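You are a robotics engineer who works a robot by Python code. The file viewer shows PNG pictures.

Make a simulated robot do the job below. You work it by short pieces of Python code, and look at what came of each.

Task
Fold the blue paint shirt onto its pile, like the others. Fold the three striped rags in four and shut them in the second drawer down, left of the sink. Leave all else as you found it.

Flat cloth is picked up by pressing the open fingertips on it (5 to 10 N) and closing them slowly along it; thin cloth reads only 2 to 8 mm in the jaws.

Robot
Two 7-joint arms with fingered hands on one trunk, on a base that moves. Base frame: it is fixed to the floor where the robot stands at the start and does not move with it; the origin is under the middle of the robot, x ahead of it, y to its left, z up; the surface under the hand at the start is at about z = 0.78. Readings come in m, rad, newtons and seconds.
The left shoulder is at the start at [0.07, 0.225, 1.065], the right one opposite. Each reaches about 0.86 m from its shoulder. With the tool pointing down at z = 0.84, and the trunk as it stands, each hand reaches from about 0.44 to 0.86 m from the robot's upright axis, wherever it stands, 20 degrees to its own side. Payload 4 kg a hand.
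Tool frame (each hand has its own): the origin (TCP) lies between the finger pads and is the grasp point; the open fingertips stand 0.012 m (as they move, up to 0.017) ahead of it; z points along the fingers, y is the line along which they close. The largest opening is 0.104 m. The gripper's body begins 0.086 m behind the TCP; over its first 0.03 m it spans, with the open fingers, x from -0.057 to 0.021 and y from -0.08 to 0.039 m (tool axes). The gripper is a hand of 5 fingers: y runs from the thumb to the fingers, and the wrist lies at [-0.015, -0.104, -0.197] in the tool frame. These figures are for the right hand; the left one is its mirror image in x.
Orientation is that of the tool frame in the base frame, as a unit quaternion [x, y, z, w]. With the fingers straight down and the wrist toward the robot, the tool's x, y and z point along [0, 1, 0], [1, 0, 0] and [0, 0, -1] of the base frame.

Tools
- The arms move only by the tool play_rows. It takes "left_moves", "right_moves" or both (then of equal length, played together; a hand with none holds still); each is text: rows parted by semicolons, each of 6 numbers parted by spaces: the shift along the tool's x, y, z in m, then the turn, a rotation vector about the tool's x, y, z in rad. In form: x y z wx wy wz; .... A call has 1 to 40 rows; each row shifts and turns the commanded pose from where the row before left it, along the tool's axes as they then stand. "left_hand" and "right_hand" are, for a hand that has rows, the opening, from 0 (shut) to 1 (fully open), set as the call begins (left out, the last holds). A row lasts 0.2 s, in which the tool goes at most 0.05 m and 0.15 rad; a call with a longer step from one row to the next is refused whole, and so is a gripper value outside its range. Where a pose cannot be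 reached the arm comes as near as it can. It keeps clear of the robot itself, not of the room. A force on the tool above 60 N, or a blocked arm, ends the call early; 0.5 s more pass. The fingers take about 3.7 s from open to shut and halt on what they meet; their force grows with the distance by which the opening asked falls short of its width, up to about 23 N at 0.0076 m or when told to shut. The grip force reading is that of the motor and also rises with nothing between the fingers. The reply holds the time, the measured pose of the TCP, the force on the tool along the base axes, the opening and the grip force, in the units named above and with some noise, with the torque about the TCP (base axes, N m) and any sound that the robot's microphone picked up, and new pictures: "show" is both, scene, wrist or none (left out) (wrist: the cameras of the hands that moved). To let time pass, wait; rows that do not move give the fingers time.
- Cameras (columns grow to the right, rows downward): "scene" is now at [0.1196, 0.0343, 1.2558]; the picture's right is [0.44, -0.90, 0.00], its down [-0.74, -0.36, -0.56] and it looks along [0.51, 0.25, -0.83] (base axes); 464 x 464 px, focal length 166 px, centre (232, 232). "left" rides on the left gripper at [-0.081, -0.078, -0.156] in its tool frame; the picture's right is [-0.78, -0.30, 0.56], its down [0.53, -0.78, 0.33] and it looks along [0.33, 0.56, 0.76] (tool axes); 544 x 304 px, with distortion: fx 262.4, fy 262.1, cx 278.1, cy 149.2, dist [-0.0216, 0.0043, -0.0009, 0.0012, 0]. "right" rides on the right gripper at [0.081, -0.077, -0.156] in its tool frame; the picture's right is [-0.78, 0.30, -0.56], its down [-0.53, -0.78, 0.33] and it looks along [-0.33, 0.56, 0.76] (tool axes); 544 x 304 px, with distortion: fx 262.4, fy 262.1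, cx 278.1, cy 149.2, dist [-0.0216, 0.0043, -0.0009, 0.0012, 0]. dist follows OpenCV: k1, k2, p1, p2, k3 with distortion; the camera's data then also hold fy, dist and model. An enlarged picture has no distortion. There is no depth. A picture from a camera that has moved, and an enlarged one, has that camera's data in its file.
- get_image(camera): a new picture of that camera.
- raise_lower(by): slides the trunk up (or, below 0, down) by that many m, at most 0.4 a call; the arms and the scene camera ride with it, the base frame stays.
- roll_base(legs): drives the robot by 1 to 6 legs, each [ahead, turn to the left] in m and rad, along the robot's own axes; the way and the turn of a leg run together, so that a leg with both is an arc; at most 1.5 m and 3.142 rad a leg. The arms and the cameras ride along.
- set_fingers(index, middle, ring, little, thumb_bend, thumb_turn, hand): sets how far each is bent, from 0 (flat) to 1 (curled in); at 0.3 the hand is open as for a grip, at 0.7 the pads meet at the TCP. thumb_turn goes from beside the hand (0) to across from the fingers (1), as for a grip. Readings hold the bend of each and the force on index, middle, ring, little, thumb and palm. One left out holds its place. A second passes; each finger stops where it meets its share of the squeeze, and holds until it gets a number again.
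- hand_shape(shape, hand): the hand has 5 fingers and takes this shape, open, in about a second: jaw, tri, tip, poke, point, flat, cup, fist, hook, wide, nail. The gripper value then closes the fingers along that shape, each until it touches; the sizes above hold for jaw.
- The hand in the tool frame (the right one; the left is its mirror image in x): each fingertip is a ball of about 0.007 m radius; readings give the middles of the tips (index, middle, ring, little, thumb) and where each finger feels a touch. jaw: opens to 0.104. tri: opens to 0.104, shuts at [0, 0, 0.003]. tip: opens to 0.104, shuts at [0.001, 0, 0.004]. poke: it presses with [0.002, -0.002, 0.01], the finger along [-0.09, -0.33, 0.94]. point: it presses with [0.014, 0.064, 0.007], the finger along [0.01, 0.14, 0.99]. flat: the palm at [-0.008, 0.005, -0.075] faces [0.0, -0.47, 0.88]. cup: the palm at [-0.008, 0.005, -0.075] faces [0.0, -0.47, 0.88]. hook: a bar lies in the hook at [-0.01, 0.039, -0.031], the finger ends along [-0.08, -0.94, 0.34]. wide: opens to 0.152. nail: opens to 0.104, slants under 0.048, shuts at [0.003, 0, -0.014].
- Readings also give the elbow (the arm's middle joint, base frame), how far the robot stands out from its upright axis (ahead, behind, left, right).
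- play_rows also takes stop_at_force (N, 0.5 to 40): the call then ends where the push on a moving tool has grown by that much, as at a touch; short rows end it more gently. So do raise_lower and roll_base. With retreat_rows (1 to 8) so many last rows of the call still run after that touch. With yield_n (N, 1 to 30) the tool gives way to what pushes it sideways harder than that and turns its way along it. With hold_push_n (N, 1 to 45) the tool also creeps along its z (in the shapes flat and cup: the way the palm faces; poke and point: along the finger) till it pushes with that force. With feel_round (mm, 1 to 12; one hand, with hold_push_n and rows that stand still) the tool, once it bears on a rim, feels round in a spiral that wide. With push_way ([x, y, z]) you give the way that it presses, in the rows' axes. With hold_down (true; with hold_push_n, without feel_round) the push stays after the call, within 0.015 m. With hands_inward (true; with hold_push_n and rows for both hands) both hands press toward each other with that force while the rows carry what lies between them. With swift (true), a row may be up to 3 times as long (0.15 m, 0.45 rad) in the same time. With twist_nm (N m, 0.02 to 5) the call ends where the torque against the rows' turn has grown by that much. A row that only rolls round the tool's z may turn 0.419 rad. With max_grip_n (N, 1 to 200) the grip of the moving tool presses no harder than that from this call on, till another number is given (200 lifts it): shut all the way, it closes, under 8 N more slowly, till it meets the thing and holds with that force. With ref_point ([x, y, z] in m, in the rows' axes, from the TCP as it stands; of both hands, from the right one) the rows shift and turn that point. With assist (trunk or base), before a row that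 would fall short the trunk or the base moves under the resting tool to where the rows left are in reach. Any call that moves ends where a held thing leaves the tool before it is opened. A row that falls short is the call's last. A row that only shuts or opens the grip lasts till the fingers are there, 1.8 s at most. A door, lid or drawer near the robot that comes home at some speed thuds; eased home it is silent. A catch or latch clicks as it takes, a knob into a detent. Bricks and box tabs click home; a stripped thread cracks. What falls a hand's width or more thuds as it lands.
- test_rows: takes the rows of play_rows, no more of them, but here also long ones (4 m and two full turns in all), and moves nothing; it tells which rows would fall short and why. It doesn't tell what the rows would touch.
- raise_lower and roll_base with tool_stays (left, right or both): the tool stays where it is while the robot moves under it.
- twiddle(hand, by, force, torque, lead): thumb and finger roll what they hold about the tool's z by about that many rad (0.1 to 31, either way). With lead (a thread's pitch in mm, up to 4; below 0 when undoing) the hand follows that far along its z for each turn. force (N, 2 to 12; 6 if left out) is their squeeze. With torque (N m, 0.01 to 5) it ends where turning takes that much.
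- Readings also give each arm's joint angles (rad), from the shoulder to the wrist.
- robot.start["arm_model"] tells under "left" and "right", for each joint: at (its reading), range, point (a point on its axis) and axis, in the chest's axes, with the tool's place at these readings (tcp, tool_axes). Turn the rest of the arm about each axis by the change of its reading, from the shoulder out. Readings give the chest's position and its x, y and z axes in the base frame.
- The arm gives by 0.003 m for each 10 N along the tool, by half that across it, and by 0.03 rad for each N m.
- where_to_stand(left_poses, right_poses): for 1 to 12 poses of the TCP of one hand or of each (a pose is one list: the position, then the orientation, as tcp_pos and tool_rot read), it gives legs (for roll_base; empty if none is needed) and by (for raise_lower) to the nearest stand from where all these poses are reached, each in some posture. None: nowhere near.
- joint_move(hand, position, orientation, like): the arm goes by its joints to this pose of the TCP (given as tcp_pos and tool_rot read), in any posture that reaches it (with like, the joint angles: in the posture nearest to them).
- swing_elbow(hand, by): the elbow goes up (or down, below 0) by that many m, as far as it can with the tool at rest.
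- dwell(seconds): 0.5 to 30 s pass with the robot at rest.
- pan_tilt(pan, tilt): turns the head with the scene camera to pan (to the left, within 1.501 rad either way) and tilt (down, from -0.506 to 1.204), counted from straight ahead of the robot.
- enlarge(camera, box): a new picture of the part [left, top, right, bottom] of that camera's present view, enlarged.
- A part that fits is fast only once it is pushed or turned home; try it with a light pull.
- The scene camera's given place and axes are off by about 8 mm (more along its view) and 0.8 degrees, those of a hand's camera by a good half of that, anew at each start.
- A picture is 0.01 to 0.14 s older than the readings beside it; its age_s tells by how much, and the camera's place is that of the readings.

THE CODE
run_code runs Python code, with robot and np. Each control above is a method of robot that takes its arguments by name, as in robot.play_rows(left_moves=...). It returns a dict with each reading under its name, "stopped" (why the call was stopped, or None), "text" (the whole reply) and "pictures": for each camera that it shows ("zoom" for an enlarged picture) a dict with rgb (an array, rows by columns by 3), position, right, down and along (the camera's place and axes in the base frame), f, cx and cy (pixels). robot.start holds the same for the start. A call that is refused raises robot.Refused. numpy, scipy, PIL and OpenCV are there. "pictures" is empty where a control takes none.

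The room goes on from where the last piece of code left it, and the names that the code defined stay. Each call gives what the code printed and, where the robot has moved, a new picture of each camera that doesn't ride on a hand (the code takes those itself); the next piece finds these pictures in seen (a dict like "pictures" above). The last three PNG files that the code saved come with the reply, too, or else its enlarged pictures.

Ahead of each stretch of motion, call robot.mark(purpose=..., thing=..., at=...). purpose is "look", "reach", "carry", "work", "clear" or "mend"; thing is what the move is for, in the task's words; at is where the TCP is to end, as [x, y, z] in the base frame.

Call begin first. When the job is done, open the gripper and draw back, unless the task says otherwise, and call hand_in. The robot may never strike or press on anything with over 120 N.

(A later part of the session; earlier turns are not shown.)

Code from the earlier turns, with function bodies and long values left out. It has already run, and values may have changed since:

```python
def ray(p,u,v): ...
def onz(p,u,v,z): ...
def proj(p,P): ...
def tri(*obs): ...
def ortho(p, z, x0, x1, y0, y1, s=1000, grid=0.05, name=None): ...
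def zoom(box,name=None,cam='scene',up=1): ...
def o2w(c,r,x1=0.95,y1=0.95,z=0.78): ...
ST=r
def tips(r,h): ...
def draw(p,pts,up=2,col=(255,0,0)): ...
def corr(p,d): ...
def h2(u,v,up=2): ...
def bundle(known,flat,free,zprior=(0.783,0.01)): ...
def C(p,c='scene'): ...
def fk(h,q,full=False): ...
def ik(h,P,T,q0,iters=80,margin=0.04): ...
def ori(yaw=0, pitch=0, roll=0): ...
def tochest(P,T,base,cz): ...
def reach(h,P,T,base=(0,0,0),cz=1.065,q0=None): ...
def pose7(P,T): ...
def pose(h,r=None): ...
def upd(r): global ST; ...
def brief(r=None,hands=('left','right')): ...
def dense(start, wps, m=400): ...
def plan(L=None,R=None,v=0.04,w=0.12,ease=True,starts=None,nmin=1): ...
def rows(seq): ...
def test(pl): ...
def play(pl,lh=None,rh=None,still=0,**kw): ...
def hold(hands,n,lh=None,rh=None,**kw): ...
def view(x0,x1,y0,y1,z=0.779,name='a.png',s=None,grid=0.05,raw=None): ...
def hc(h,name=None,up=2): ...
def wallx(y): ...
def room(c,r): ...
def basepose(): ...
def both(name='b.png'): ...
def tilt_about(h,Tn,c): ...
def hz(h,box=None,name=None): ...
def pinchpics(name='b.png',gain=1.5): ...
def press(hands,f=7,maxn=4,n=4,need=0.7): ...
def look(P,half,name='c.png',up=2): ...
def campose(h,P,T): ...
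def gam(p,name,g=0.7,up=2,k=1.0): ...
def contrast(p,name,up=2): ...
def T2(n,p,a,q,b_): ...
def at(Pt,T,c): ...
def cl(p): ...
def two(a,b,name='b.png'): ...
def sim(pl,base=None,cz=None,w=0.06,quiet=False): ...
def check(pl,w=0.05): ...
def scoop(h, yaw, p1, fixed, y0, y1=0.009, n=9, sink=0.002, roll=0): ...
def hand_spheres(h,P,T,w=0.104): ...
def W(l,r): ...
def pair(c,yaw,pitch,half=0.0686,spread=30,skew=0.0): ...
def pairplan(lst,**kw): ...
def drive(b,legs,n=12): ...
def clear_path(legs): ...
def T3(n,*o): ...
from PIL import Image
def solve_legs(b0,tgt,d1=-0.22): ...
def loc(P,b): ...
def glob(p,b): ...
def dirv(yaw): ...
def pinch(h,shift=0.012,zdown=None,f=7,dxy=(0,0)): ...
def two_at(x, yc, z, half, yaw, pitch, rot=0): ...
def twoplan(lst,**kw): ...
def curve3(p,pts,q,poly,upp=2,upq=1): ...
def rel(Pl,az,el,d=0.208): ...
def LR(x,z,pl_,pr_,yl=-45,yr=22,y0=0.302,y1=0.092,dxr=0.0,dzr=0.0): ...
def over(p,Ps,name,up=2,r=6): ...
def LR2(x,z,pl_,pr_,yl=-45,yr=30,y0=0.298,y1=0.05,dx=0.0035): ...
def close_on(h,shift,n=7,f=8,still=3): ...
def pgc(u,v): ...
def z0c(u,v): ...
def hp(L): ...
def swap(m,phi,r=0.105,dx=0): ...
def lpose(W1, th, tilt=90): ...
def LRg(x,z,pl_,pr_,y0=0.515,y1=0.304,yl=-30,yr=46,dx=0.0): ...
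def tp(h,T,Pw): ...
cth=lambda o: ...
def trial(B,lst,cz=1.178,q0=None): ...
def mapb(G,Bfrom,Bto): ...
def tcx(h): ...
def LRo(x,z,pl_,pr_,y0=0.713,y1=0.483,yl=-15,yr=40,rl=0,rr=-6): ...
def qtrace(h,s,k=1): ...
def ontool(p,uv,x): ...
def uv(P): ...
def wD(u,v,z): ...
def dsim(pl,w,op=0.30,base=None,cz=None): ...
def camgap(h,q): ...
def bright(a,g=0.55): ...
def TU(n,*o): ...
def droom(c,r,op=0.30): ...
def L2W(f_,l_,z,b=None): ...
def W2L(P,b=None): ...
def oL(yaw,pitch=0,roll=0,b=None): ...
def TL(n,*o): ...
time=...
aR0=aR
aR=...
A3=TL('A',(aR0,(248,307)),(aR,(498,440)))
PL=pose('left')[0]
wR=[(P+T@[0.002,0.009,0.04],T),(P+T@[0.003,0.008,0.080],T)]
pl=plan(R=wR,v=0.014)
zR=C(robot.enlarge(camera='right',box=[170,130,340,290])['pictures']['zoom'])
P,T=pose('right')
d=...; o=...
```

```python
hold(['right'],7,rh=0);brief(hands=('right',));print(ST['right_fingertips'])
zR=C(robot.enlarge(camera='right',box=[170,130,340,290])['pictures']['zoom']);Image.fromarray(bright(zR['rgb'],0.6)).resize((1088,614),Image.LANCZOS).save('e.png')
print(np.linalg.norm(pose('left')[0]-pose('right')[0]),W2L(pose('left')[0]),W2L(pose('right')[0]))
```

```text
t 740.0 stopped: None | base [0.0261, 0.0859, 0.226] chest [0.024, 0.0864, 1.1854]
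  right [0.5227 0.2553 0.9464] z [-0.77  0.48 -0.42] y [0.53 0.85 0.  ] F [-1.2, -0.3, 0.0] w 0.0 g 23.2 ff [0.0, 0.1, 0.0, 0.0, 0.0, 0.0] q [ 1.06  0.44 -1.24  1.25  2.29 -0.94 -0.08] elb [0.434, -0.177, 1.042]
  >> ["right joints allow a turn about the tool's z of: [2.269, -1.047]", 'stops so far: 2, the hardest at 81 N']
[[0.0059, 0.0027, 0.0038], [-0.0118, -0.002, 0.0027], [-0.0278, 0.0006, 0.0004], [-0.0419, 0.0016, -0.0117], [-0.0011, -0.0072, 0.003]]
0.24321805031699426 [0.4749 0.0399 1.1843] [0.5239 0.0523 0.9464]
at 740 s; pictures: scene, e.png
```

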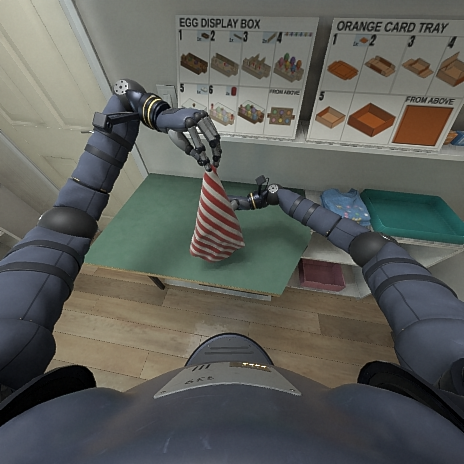

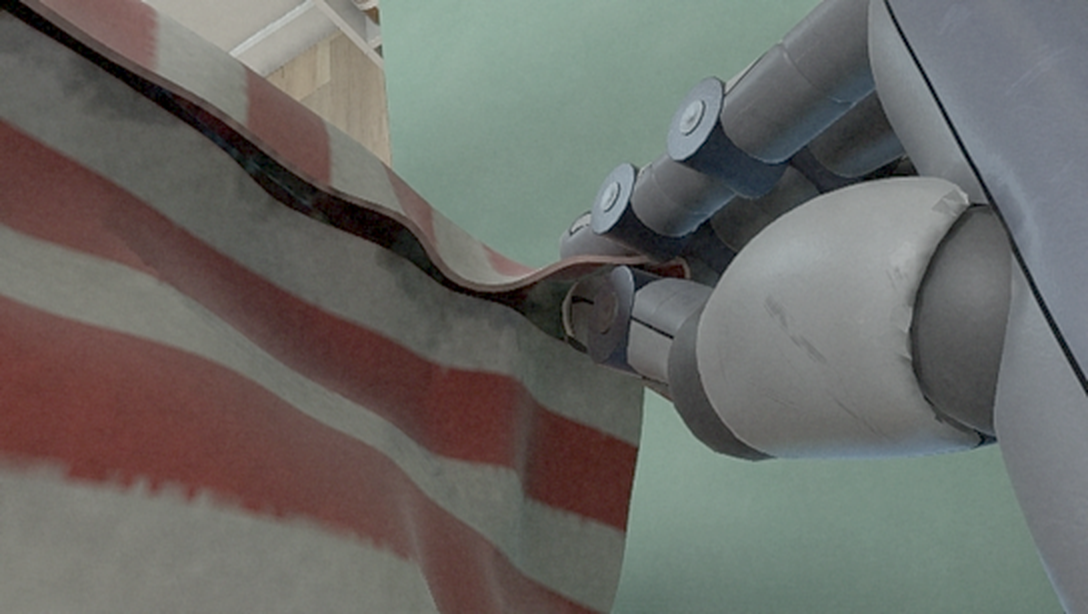

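```python
ROT=-18
def duo(f_,l_,z,half=0.119,pitch=15,roll=15,rot=None,yl=-18,yr=6):
    rot=ROT if rot is None else rot;n=np.array([-np.sin(np.radians(rot)),np.cos(np.radians(rot))])*half
    return (L2W(f_+n[0],l_+n[1],z),oL(rot+yl,pitch,-roll)),(L2W(f_-n[0],l_-n[1],z),oL(rot+yr,pitch,roll))
eL,eR=duo(0.52,0.03,1.105,pitch=12,roll=20)
wL=[(L2W(0.495,0.085,1.17),oL(-95,35,-3)),(L2W(0.53,0.125,1.135),oL(-62,23,-12)),eL]
wR=[(L2W(0.545,-0.005,0.972),oL(32,3,55)),(L2W(0.53,-0.065,1.035),oL(10,8,36)),eR]
pl=plan(L=wL,R=wR,v=0.025,w=0.11)
print(np.round([np.linalg.norm(a[0]-b[0]) for a,b in zip(pl['left'],pl['right'])],3))
ok=check(pl,w=0.0);qtrace('left',pl['left'],3);qtrace('right',pl['right'],3)
```

```text
[0.243 0.24  0.234 0.229 0.225 0.22  0.216 0.213 0.212 0.214 0.216 0.219
 0.224 0.23  0.235 0.238]
left err 0.0001 at 9/15 {'wall': (0.384, 0, 11), 'shelf': (0.176, 0, 11), 'tips': (0.307, 15, 1), 'table': (0.273, 1, 13)} q end [ 1.25  0.91 -0.89  1.78  1.62 -1.11  0.24]
right err 0.0002 at 6/15 {'wall': (0.331, 4, 7), 'shelf': (0.14, 2, 11), 'tips': (0.126, 0, 2), 'table': (0.133, 0, 5)} q end [ 1.79  0.78 -1.51  2.35  0.93 -1.49  1.89]
hands apart 0.116 at row 0 (1,12)
15 rows: ['every row is in reach']
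0 [0.478 0.232 1.184] 0.0 [ 1.24  0.41 -0.67  1.33  2.34 -1.64 -0.97]
3 [0.483 0.265 1.176] 0.0 [ 1.19  0.58 -0.65  1.5   2.25 -1.47 -0.83]
6 [0.494 0.298 1.16 ] 0.0 [ 1.16  0.74 -0.67  1.64  2.12 -1.3  -0.62]
9 [0.51  0.324 1.138] 0.0 [ 1.18  0.85 -0.75  1.73  1.93 -1.18 -0.34]
12 [0.524 0.342 1.119] 0.0 [ 1.21  0.9  -0.83  1.77  1.76 -1.12 -0.02]
15 [0.534 0.351 1.105] 0.0 [ 1.25  0.91 -0.89  1.78  1.62 -1.11  0.24]
0 [0.523 0.255 0.946] 0.0 [ 1.06  0.44 -1.24  1.25  2.29 -0.94 -0.08]
3 [0.551 0.222 0.961] 0.0 [ 1.11  0.6  -1.27  1.42  2.19 -0.78  0.03]
6 [0.556 0.182 0.989] 0.0 [ 1.3   0.82 -1.46  1.74  1.85 -0.51  0.47]
9 [0.555 0.146 1.029] 0.0 [ 1.53  0.95 -1.6   2.04  1.13 -0.59  1.29]
12 [0.54  0.124 1.071] 0.0 [ 1.65  0.92 -1.54  2.25  0.89 -1.08  1.68]
15 [0.514 0.114 1.105] 0.0 [ 1.79  0.78 -1.51  2.35  0.93 -1.49  1.89]
at 740 s; pictures: scene
```

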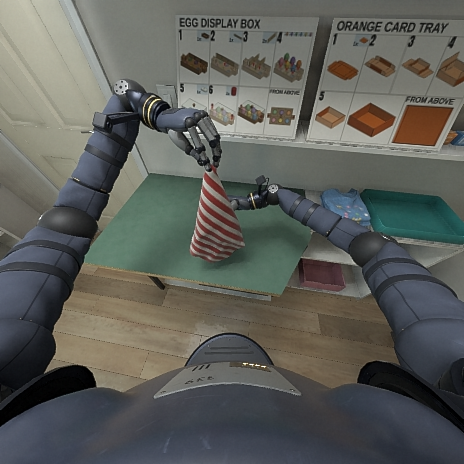

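```python
eL,eR=duo(0.52,0.03,1.105,half=0.117,pitch=12,roll=20)
wL[-1]=eL;wR[-1]=eR
wL[1]=(L2W(0.53,0.122,1.145),wL[1][1]);wR[1]=(L2W(0.53,-0.065,1.045),wR[1][1])
pl=plan(L=wL,R=wR,v=0.02,w=0.10)
print(np.round([np.linalg.norm(a[0]-b[0]) for a,b in zip(pl['left'],pl['right'])],3))
if check(pl,w=0.0):
    robot.mark(purpose="mend",thing="the red striped rag",at=list(map(float,eR[0])))
    play(pl);brief();time.sleep(3.5)
    aL,aR=both('b.png');sR=look(L2W(0.52,0.03,0.97),0.22,'c.png')
```

```text
[0.243 0.24  0.235 0.231 0.227 0.223 0.218 0.214 0.212 0.211 0.211 0.212
 0.215 0.217 0.222 0.227 0.232 0.234]
left err 0.0001 at 11/17 {'wall': (0.384, 0, 11), 'shelf': (0.176, 0, 11), 'tips': (0.307, 17, 1), 'table': (0.273, 2, 13)} q end [ 1.25  0.9  -0.9   1.79  1.62 -1.11  0.24]
right err 0.0003 at 9/17 {'wall': (0.33, 4, 7), 'shelf': (0.141, 2, 11), 'tips': (0.126, 0, 2), 'table': (0.133, 0, 5)} q end [ 1.8   0.77 -1.52  2.34  0.93 -1.48  1.9 ]
hands apart 0.116 at row 0 (1,12)
17 rows: ['every row is in reach']
t 743.9 stopped: None | base [0.0261, 0.0859, 0.226] chest [0.024, 0.0864, 1.1855]
  left [0.534  0.3494 1.1051] z [ 0.05 -0.38 -0.92] y [ 0.9  -0.38  0.21] F [-0.1, -2.0, 2.4] w 0.0 g 15.7 ff [0.1, 0.1, 0.0, 0.1, 0.0, 0.0] q [ 1.26  0.91 -0.91  1.79  1.62 -1.11  0.25] elb [0.188, 0.612, 1.131]
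  right [0.5138 0.1163 1.1053] z [ 0.19  0.34 -0.92] y [0.98 0.02 0.21] F [1.7, 1.5, 0.0] w 0.0 g 22.8 ff [0.0, 0.0, 0.0, 0.1, 0.0, 0.0] q [ 1.81  0.77 -1.53  2.34  0.93 -1.48  1.9 ] elb [0.428, -0.273, 1.246]
  >> ["left joints allow a turn about the tool's z of: [2.618, -3.316]", "right joints allow a turn about the tool's z of: [1.222, -4.538]", 'stops so far: 2, the hardest at 81 N']
at 747 s; pictures: scene, b.png, c.png
```

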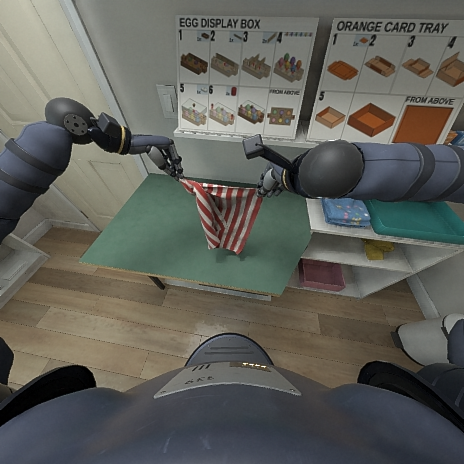

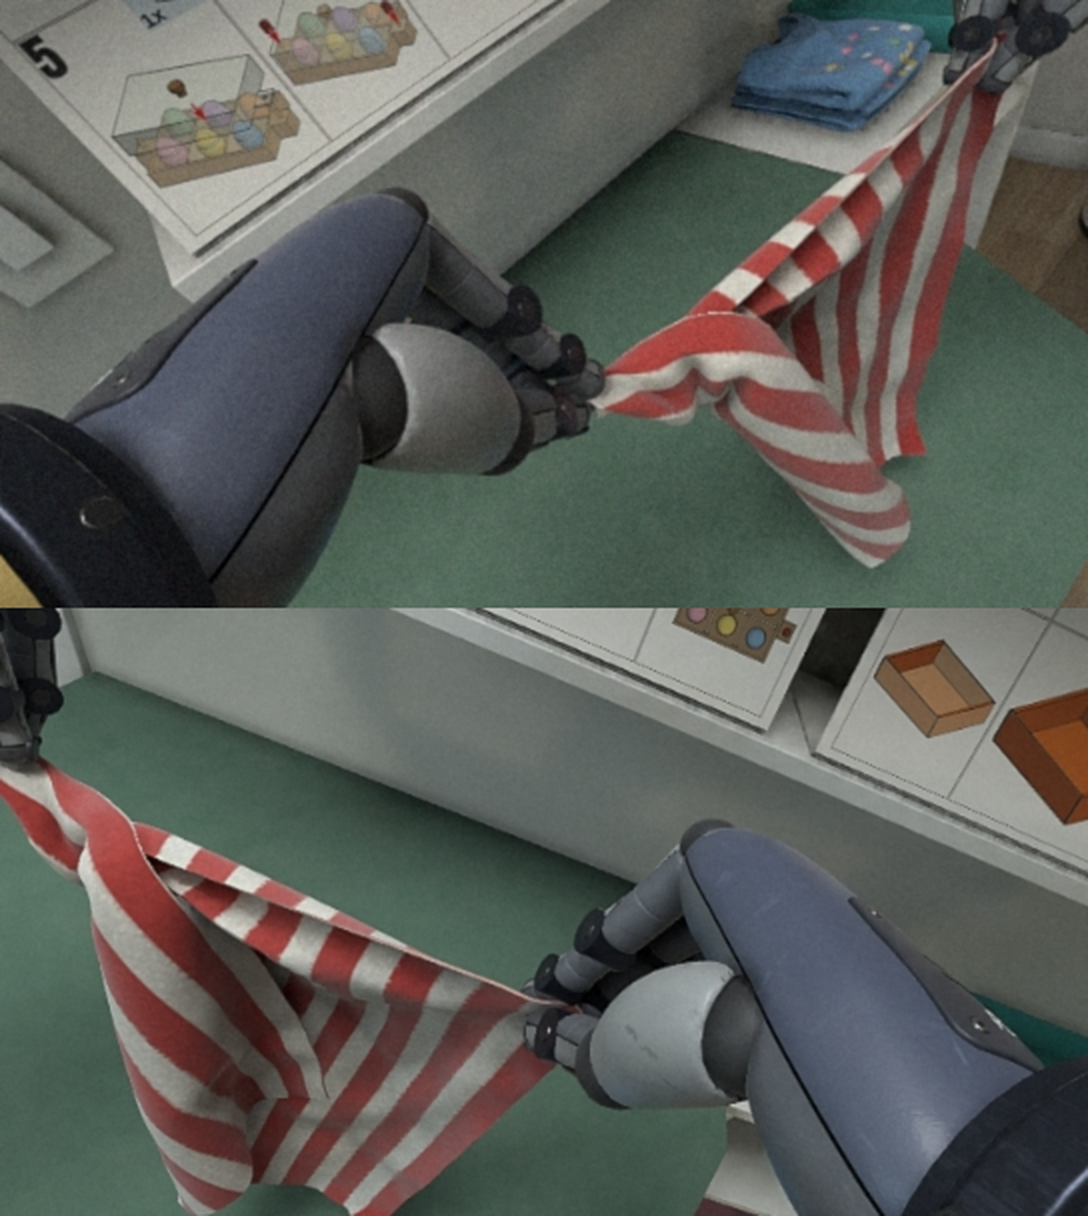

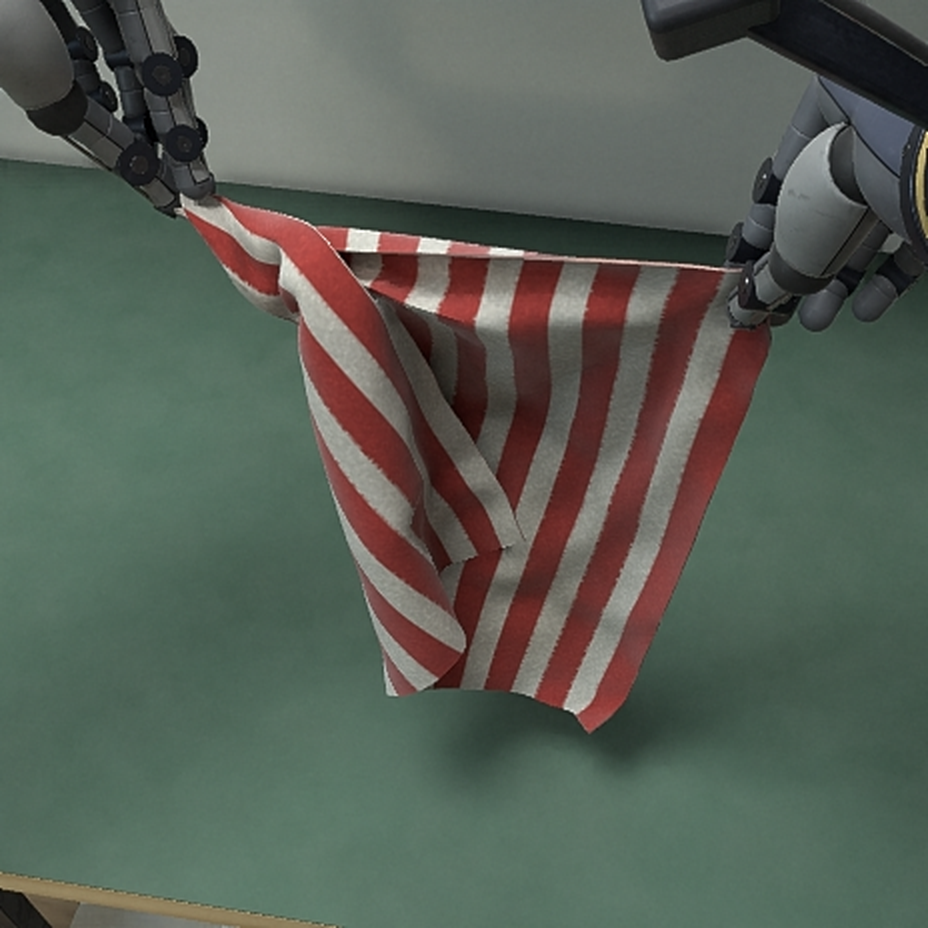

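```python
s3=look(pose('left')[0]+(pose('right')[0]-pose('left')[0])*0.2-[0,0,0.02],0.06,'d.png')
zL=C(robot.enlarge(camera='left',box=[270,125,430,235])['pictures']['zoom']);Image.fromarray(zL['rgb']).resize((1088,614),Image.LANCZOS).save('e.png')
zR=C(robot.enlarge(camera='right',box=[0,60,170,170])['pictures']['zoom']);Image.fromarray(zR['rgb']).resize((1088,614),Image.LANCZOS).save('b.png')
TL('D',(sR,(522,542)),(aR,(328,490)))
TL('B',(sR,(590,733)),(aL,(925,454)))
```

```text
D [0.5099 0.0044 0.9256] [0.0007, 0.0007]
B [ 0.4568 -0.0325  0.8303] [0.0021, 0.0021]
at 747 s; pictures: d.png, e.png, b.png
```

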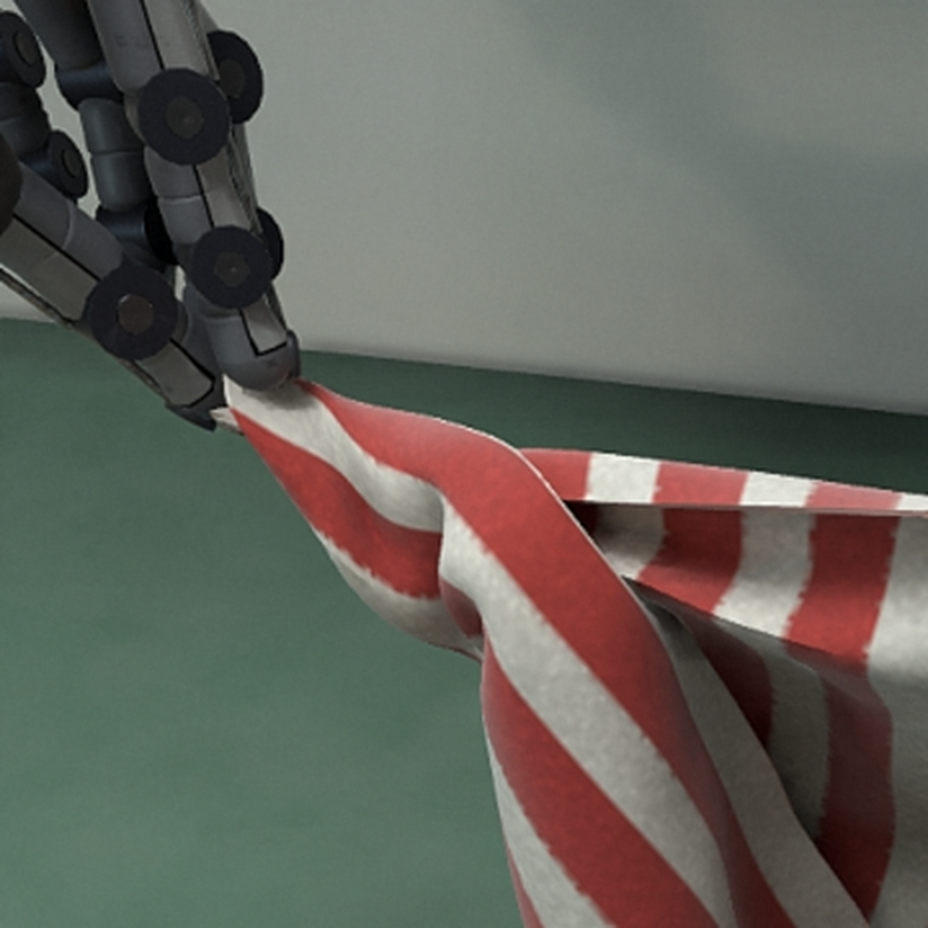

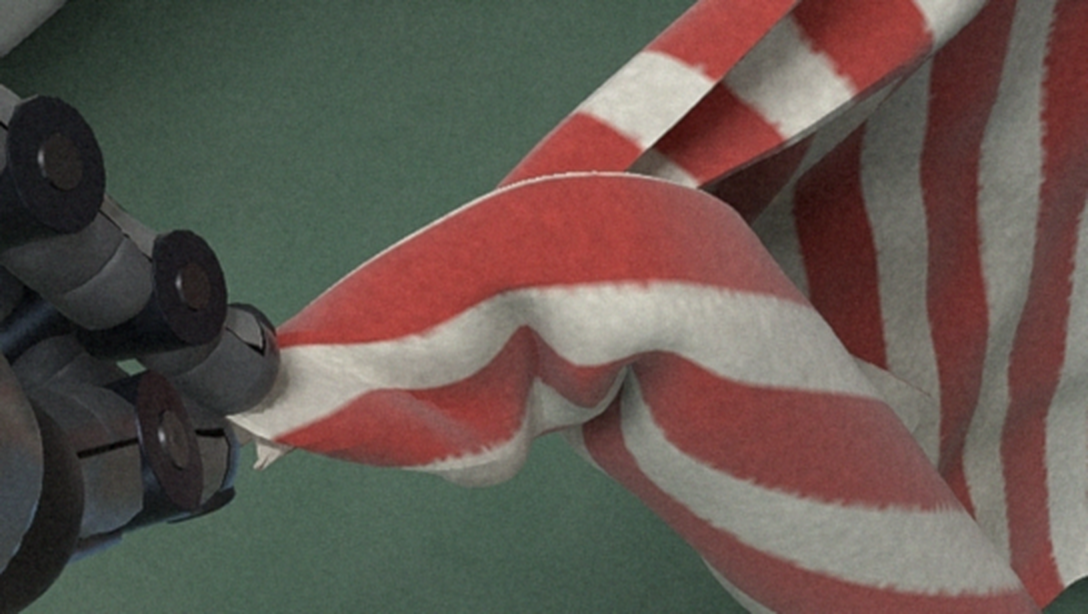

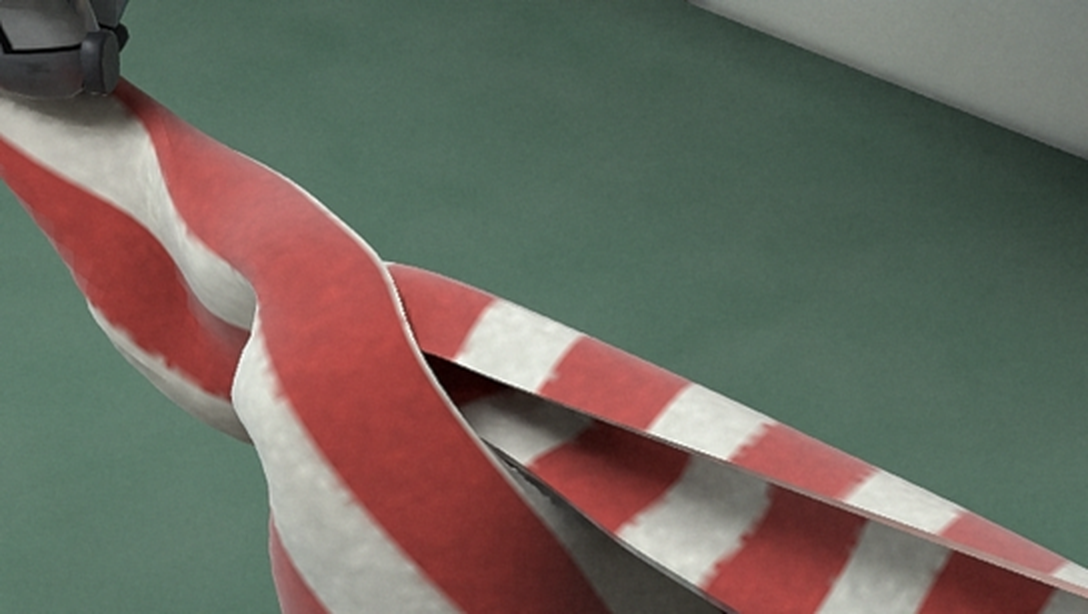

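```python
print(W2L(pose('left')[0]),W2L(pose('right')[0]))
wL=[(L2W(0.562,0.120,1.125),oL(-28,48,-18)),(L2W(0.565,0.118,1.135),oL(-18,92,-15))]
pl=plan(L=wL,v=0.02,w=0.12)
PRr=pose('right')[0]
print(np.round([np.linalg.norm(a[0]-PRr) for a in pl['left']],3))
ok=check(pl,w=0.0);qtrace('left',pl['left'],3)
if ok:
    robot.mark(purpose="mend",thing="the red striped rag",at=list(map(float,wL[-1][0])))
    play(pl);brief();time.sleep(3.5)
    aL,aR=both('b.png');sR=look(L2W(0.52,0.03,0.97),0.22,'c.png')
```

```text
[0.5561 0.1414 1.1051] [ 0.484  -0.0811  1.1053]
[0.234 0.232 0.227 0.223 0.22  0.218 0.217 0.217 0.217 0.217 0.217 0.217
 0.217 0.217 0.217]
left err 0.0003 at 6/14 {'wall': (0.389, 0, 5), 'shelf': (0.181, 0, 5), 'tips': (0.307, 0, 1), 'table': (0.164, 14, 15)} q end [ 0.22  0.43 -0.28  2.01  0.14  0.21  0.45]
hands apart 0.171 at row 4 (12,12)
14 rows: ['every row is in reach']
0 [0.534 0.349 1.105] 0.0 [ 1.26  0.91 -0.91  1.79  1.62 -1.11  0.24]
3 [0.54  0.338 1.115] 0.0 [ 1.12  1.   -0.86  1.97  1.44 -0.79  0.32]
6 [0.544 0.33  1.125] 0.0 [ 0.87  1.04 -0.77  2.1   0.99 -0.42  0.56]
9 [0.547 0.329 1.13 ] 0.0 [ 0.47  0.83 -0.46  2.15  0.45 -0.25  0.67]
12 [0.548 0.329 1.134] 0.0 [ 0.26  0.53 -0.31  2.07  0.19  0.05  0.52]
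14 [0.548 0.329 1.135] 0.0 [ 0.22  0.43 -0.28  2.01  0.14  0.21  0.45]
t 749.9 stopped: None | base [0.0261, 0.0859, 0.226] chest [0.0239, 0.0864, 1.1856]
  left [0.5483 0.3292 1.1349] z [ 0.94 -0.34  0.03] y [-0.03  0.01  1.  ] F [-0.3, -1.3, 1.7] w 0.0 g 16.0 ff [0.0, 0.0, 0.0, 0.1, 0.0, 0.0] q [ 0.22  0.43 -0.28  2.01  0.17  0.21  0.42] elb [0.095, 0.469, 0.895]
  right [0.514  0.1163 1.1054] z [ 0.19  0.34 -0.92] y [0.98 0.02 0.2 ] F [1.5, 0.9, 0.2] w 0.0 g 23.0 ff [0.0, 0.0, 0.0, 0.1, 0.1, 0.0] q [ 1.81  0.78 -1.53  2.34  0.93 -1.48  1.9 ] elb [0.428, -0.274, 1.246]
  >> ["left joints allow a turn about the tool's z of: [4.189, -0.698]", 'stops so far: 2, the hardest at 81 N']
at 752 s; pictures: scene, b.png, c.png
```

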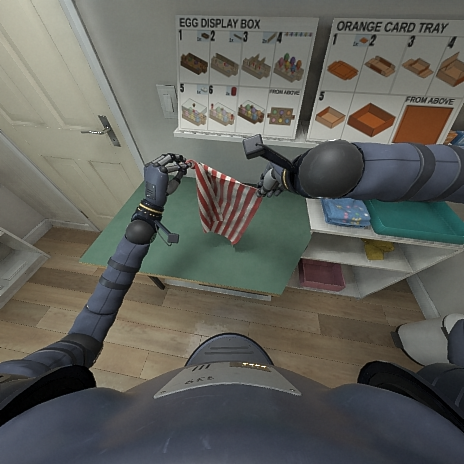

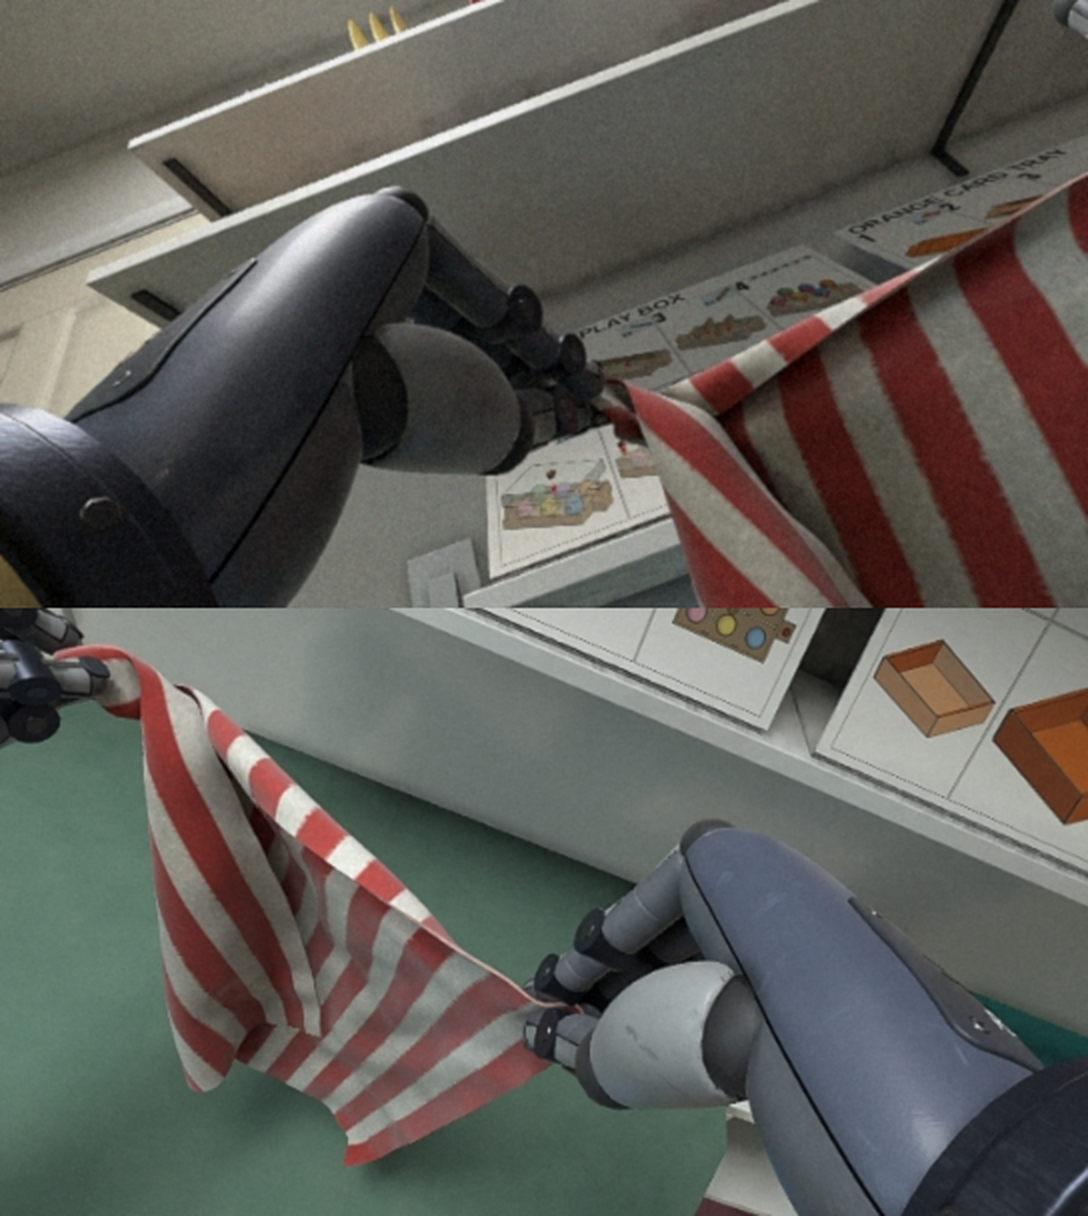

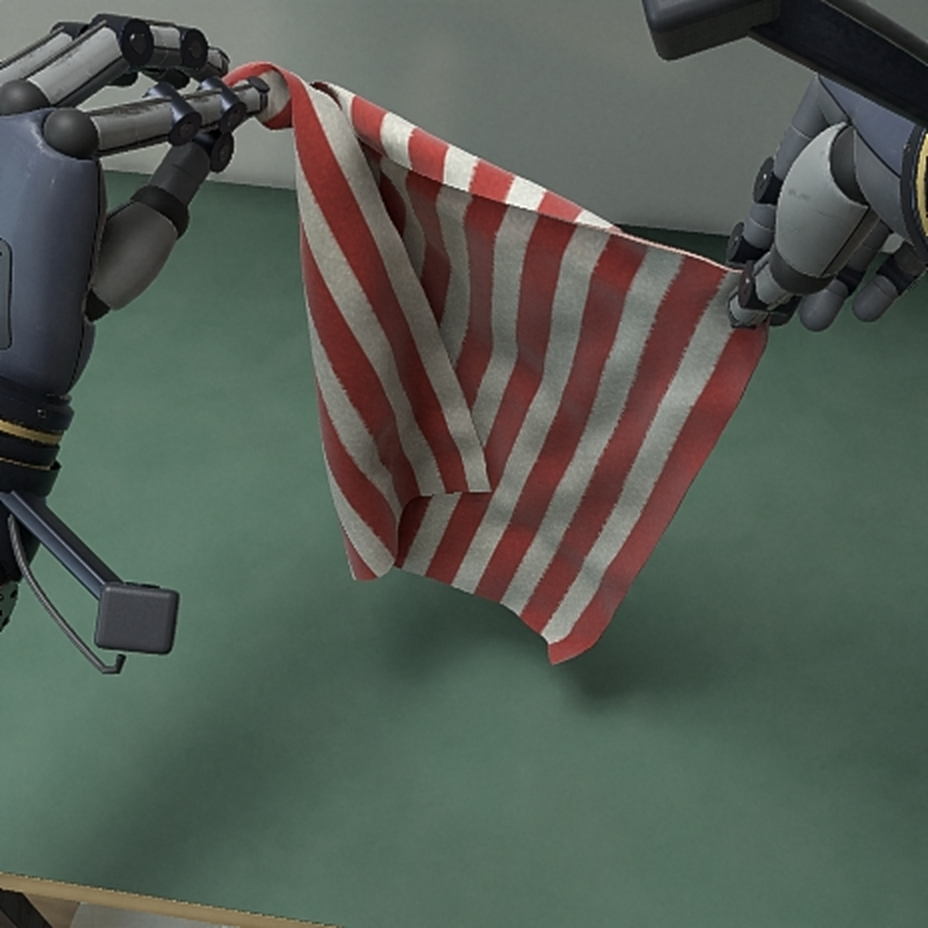

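```python
wR=[(L2W(0.52,-0.06,1.155),oL(-12,22,8)),(L2W(0.55,-0.04,1.195),oL(-10,30,-4))]
wL=[(L2W(0.562,0.118,1.085),oL(-22,76,-24)),(L2W(0.555,0.10,1.025),oL(-22,55,-38))]
pl=plan(L=wL,R=wR,v=0.022,w=0.11)
print(np.round([np.linalg.norm(a[0]-b[0]) for a,b in zip(pl['left'],pl['right'])],3))
ok=check(pl,w=0.0);qtrace('left',pl['left'],3);qtrace('right',pl['right'],3)
wL2=[(L2W(0.552,0.104,1.024),oL(-22,53,-39)),(L2W(0.535,0.15,1.0),oL(-16,28,-52)),(L2W(0.53,0.165,0.975),oL(-8,4,-62))]
pa=plan(L=wL2[:1],starts={'left':wL[-1]},nmin=4,ease=False);pb=plan(L=wL2[1:],starts={'left':wL2[0]},v=0.025,w=0.12)
pl2={'left':pa['left']+pb['left'][1:]}
full={'left':pl['left']+pl2['left'][1:],'right':pl['right']+[wR[-1]]*(len(pl2['left'])-1)}
ok&=check(full,w=W(0.04,0));qtrace('left',full['left'],4)
```

```text
[0.218 0.211 0.201 0.196 0.196 0.199 0.203 0.21  0.217 0.22 ]
left err 0.0002 at 5/9 {'wall': (0.405, 9, 5), 'shelf': (0.201, 9, 5), 'tips': (0.227, 9, 3), 'table': (0.164, 0, 15)} q end [ 0.69  0.99 -0.97  1.89  0.41  0.22  1.06]
right err 0.0001 at 9/9 {'wall': (0.4, 9, 4), 'shelf': (0.192, 9, 4), 'tips': (0.308, 0, 1), 'table': (0.342, 0, 5)} q end [ 2.05  0.35 -1.64  1.97  0.88 -1.77  1.68]
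hands apart 0.164 at row 4 (0,0)
9 rows: ['every row is in reach']
0 [0.548 0.329 1.135] 0.0 [ 0.22  0.43 -0.28  2.01  0.17  0.21  0.42]
3 [0.546 0.329 1.099] 0.0 [ 0.28  0.67 -0.4   2.    0.28  0.18  0.6 ]
6 [0.543 0.322 1.056] 0.0 [ 0.45  0.9  -0.66  1.94  0.39  0.19  0.84]
9 [0.542 0.309 1.025] 0.0 [ 0.69  0.99 -0.97  1.89  0.41  0.22  1.06]
0 [0.514 0.116 1.105] 0.0 [ 1.81  0.77 -1.53  2.34  0.93 -1.48  1.9 ]
3 [0.537 0.138 1.143] 0.0 [ 1.92  0.6  -1.55  2.21  0.93 -1.63  1.83]
6 [0.557 0.159 1.177] 0.0 [ 2.    0.44 -1.6   2.06  0.91 -1.73  1.74]
9 [0.569 0.171 1.195] 0.0 [ 2.05  0.35 -1.64  1.97  0.88 -1.77  1.68]
left err 0.0003 at 10/23 {'wall': (0.4, 9, 5), 'shelf': (0.195, 10, 5), 'tips': (0.158, 23, 2), 'table': (0.164, 0, 15)} q end [ 1.62  1.16 -2.08  1.82  0.23  0.3   2.33]
right err 0.0001 at 9/23 {'wall': (0.4, 23, 4), 'shelf': (0.192, 23, 4), 'tips': (0.308, 0, 1), 'table': (0.342, 0, 5)} q end [ 2.05  0.35 -1.64  1.97  0.88 -1.77  1.68]
hands apart 0.158 at row 4 (0,0)
23 rows: ['every row is in reach']
0 [0.548 0.329 1.135] 0.0 [ 0.22  0.43 -0.28  2.01  0.17  0.21  0.42]
4 [0.545 0.328 1.085] 0.0 [ 0.33  0.77 -0.48  1.98  0.32  0.19  0.68]
8 [0.542 0.311 1.03 ] 0.0 [ 0.65  0.98 -0.92  1.9   0.41  0.21  1.02]
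12 [0.539 0.311 1.024] 0.0 [ 0.72  1.02 -1.01  1.89  0.42  0.22  1.09]
16 [0.52  0.34  1.011] 0.0 [ 1.02  1.16 -1.36  1.89  0.4   0.26  1.45]
20 [0.506 0.362 0.988] 0.0 [ 1.46  1.19 -1.87  1.85  0.26  0.29  2.05]
23 [0.503 0.367 0.975] 0.0 [ 1.62  1.16 -2.08  1.82  0.23  0.3   2.33]
at 752 s; pictures: scene
```

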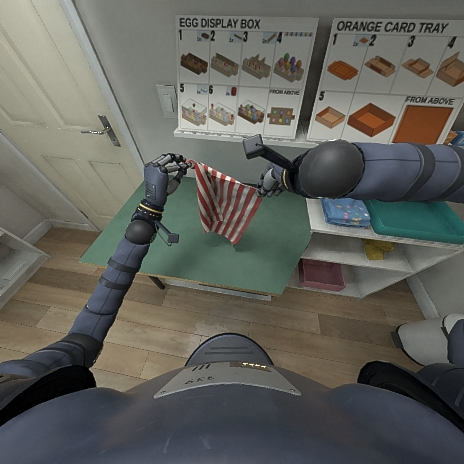

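```python
wL=[(L2W(0.562,0.118,1.085),oL(-14,68,-15)),(L2W(0.555,0.10,1.025),oL(-8,40,-20))]
pl=plan(L=wL,R=wR,v=0.022,w=0.11)
wL2=[(L2W(0.552,0.104,1.024),oL(-7,38,-21)),(L2W(0.535,0.15,1.0),oL(2,18,-38)),(L2W(0.53,0.165,0.975),oL(8,2,-58))]
pa=plan(L=wL2[:1],starts={'left':wL[-1]},nmin=4,ease=False);pb=plan(L=wL2[1:],starts={'left':wL2[0]},v=0.025,w=0.12)
pl2={'left':pa['left']+pb['left'][1:]}
full={'left':pl['left']+pl2['left'][1:],'right':pl['right']+[wR[-1]]*(len(pl2['left'])-1)}
ok=check(full,w=W(0.04,0));qtrace('left',full['left'],3)
if ok:
    robot.mark(purpose="mend",thing="the red striped rag",at=list(map(float,wL2[-1][0])))
    play(pl)
    if not ST['stopped']: play(pl2,lh=0.4)
    brief();time.sleep(3.7)
    aL,aR=both('b.png');sR=look(L2W(0.55,0.0,0.98),0.24,'c.png')
```

```text
left err 0.0002 at 23/23 {'wall': (0.409, 10, 1), 'shelf': (0.203, 6, 1), 'tips': (0.16, 23, 2), 'table': (0.164, 0, 15)} q end [ 0.17  0.54 -0.02  2.06  1.06 -1.04  0.81]
right err 0.0001 at 10/23 {'wall': (0.4, 23, 4), 'shelf': (0.192, 23, 4), 'tips': (0.308, 0, 1), 'table': (0.342, 0, 5)} q end [ 2.05  0.35 -1.64  1.97  0.88 -1.77  1.68]
hands apart 0.113 at row 17 (12,12)
23 rows: ['every row is in reach']
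0 [0.548 0.329 1.135] 0.0 [ 0.22  0.43 -0.28  2.01  0.17  0.21  0.42]
3 [0.546 0.329 1.104] 0.0 [ 0.18  0.47 -0.27  2.14  0.19 -0.13  0.44]
6 [0.544 0.325 1.066] 0.0 [ 0.22  0.49 -0.29  2.23  0.25 -0.53  0.5 ]
9 [0.542 0.311 1.03 ] 0.0 [ 0.31  0.47 -0.35  2.24  0.32 -0.89  0.57]
12 [0.54  0.31  1.024] 0.0 [ 0.32  0.47 -0.35  2.24  0.34 -0.96  0.59]
15 [0.534 0.319 1.021] 0.0 [ 0.32  0.49 -0.31  2.25  0.41 -0.99  0.62]
18 [0.513 0.351 1.002] 0.0 [ 0.29  0.58 -0.17  2.2   0.73 -1.09  0.72]
21 [0.504 0.365 0.983] 0.0 [ 0.2   0.56 -0.05  2.1   0.98 -1.05  0.79]
23 [0.503 0.367 0.975] 0.0 [ 0.17  0.54 -0.02  2.06  1.06 -1.04  0.81]
t 757.4 stopped: None | base [0.0261, 0.0859, 0.226] chest [0.0239, 0.0864, 1.1851]
  left [0.5031 0.3666 0.9756] z [ 0.32 -0.78 -0.53] y [0.93 0.36 0.04] F [1.4, -0.7, 1.8] w 0.0418 g 0.1 ff [0.0, 0.0, 0.0, 0.0, 0.0, 0.0] q [ 0.18  0.57 -0.04  2.06  1.06 -1.02  0.83] elb [0.068, 0.509, 0.914]
  right [0.5682 0.1714 1.1949] z [ 0.5  -0.04 -0.87] y [0.87 0.05 0.5 ] F [1.3, -0.1, 1.8] w 0.0 g 22.5 ff [0.0, 0.0, 0.0, 0.0, 0.0, 0.1] q [ 2.05  0.35 -1.63  1.98  0.88 -1.77  1.68] elb [0.439, -0.145, 1.329]
  >> ["left joints allow a turn about the tool's z of: [3.491, -2.269]", 'stops so far: 2, the hardest at 81 N']
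at 762 s; pictures: scene, b.png, c.png
```

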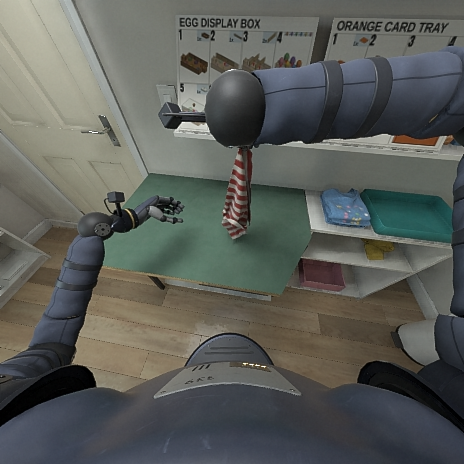

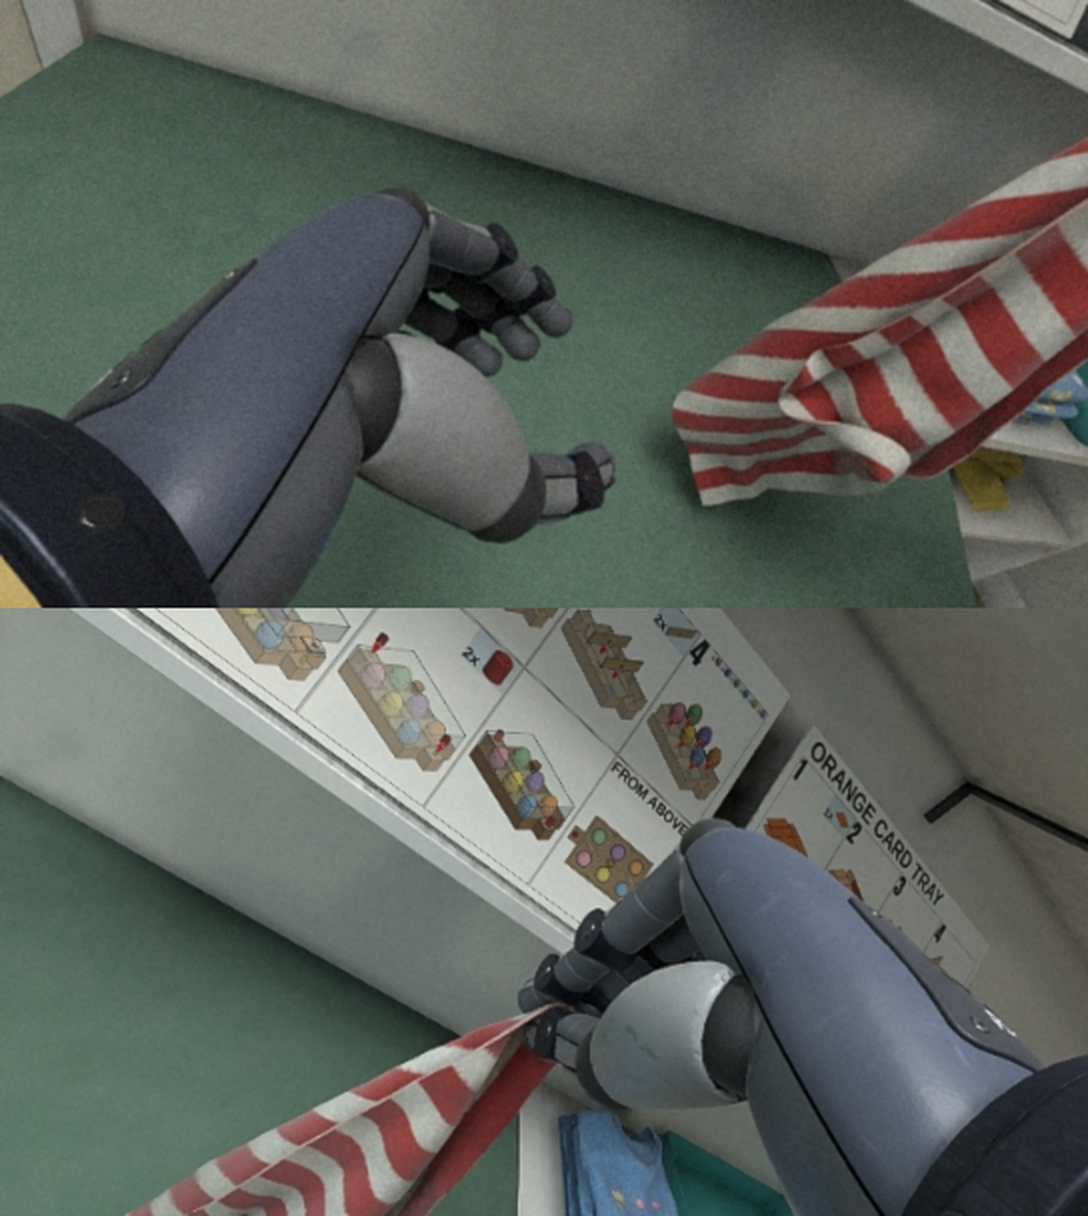

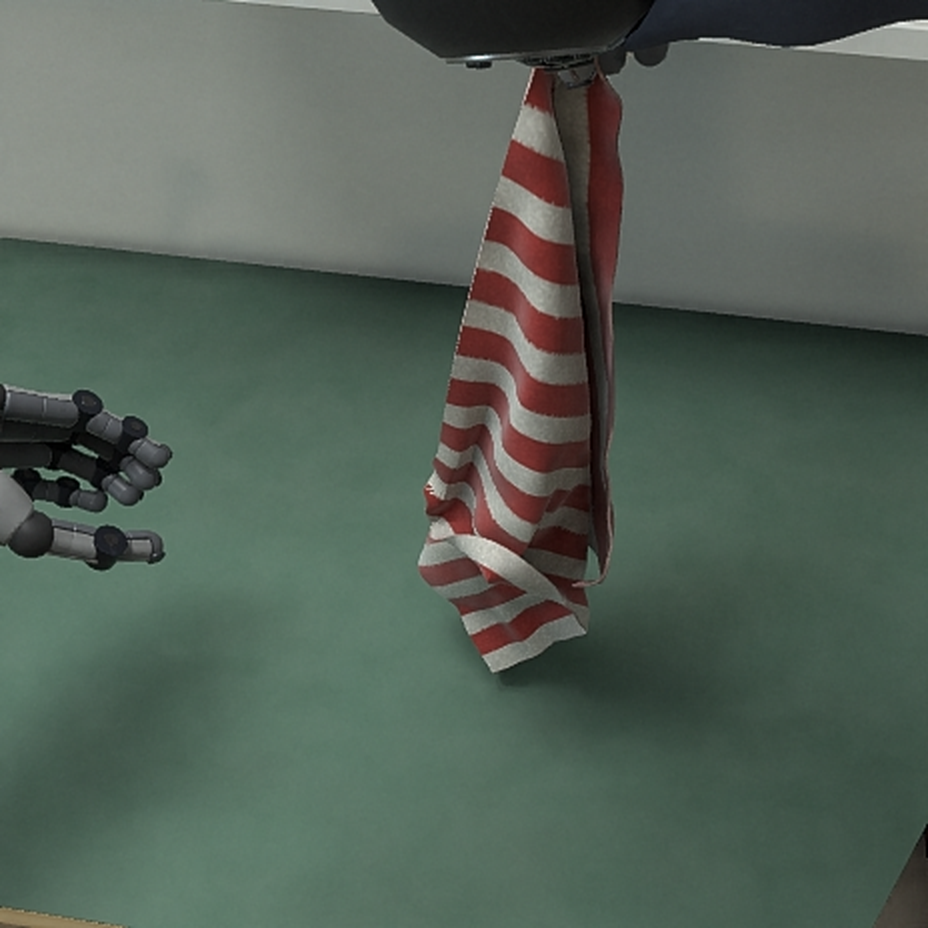

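```python
time.sleep(3.5)
zL=C(robot.enlarge(camera='left',box=[360,140,500,255])['pictures']['zoom']);Image.fromarray(zL['rgb']).resize((1088,614),Image.LANCZOS).save('e.png')
aL=hc('left');sR=look(L2W(0.55,0.0,0.98),0.24)
X=TL('curl',(sR,(427,497)),(aL,(815,358)))
TL('D',(sR,(493,671)),(aL,(702,504)))
s3=look(L2W(0.53,-0.02,0.92),0.08,'d.png')
```

```text
curl [0.5519 0.0212 0.9657] [0.0068, 0.0068]
D [ 0.5479 -0.0166  0.8019] [0.002, 0.002]
at 762 s; pictures: e.png, c.png, d.png
```

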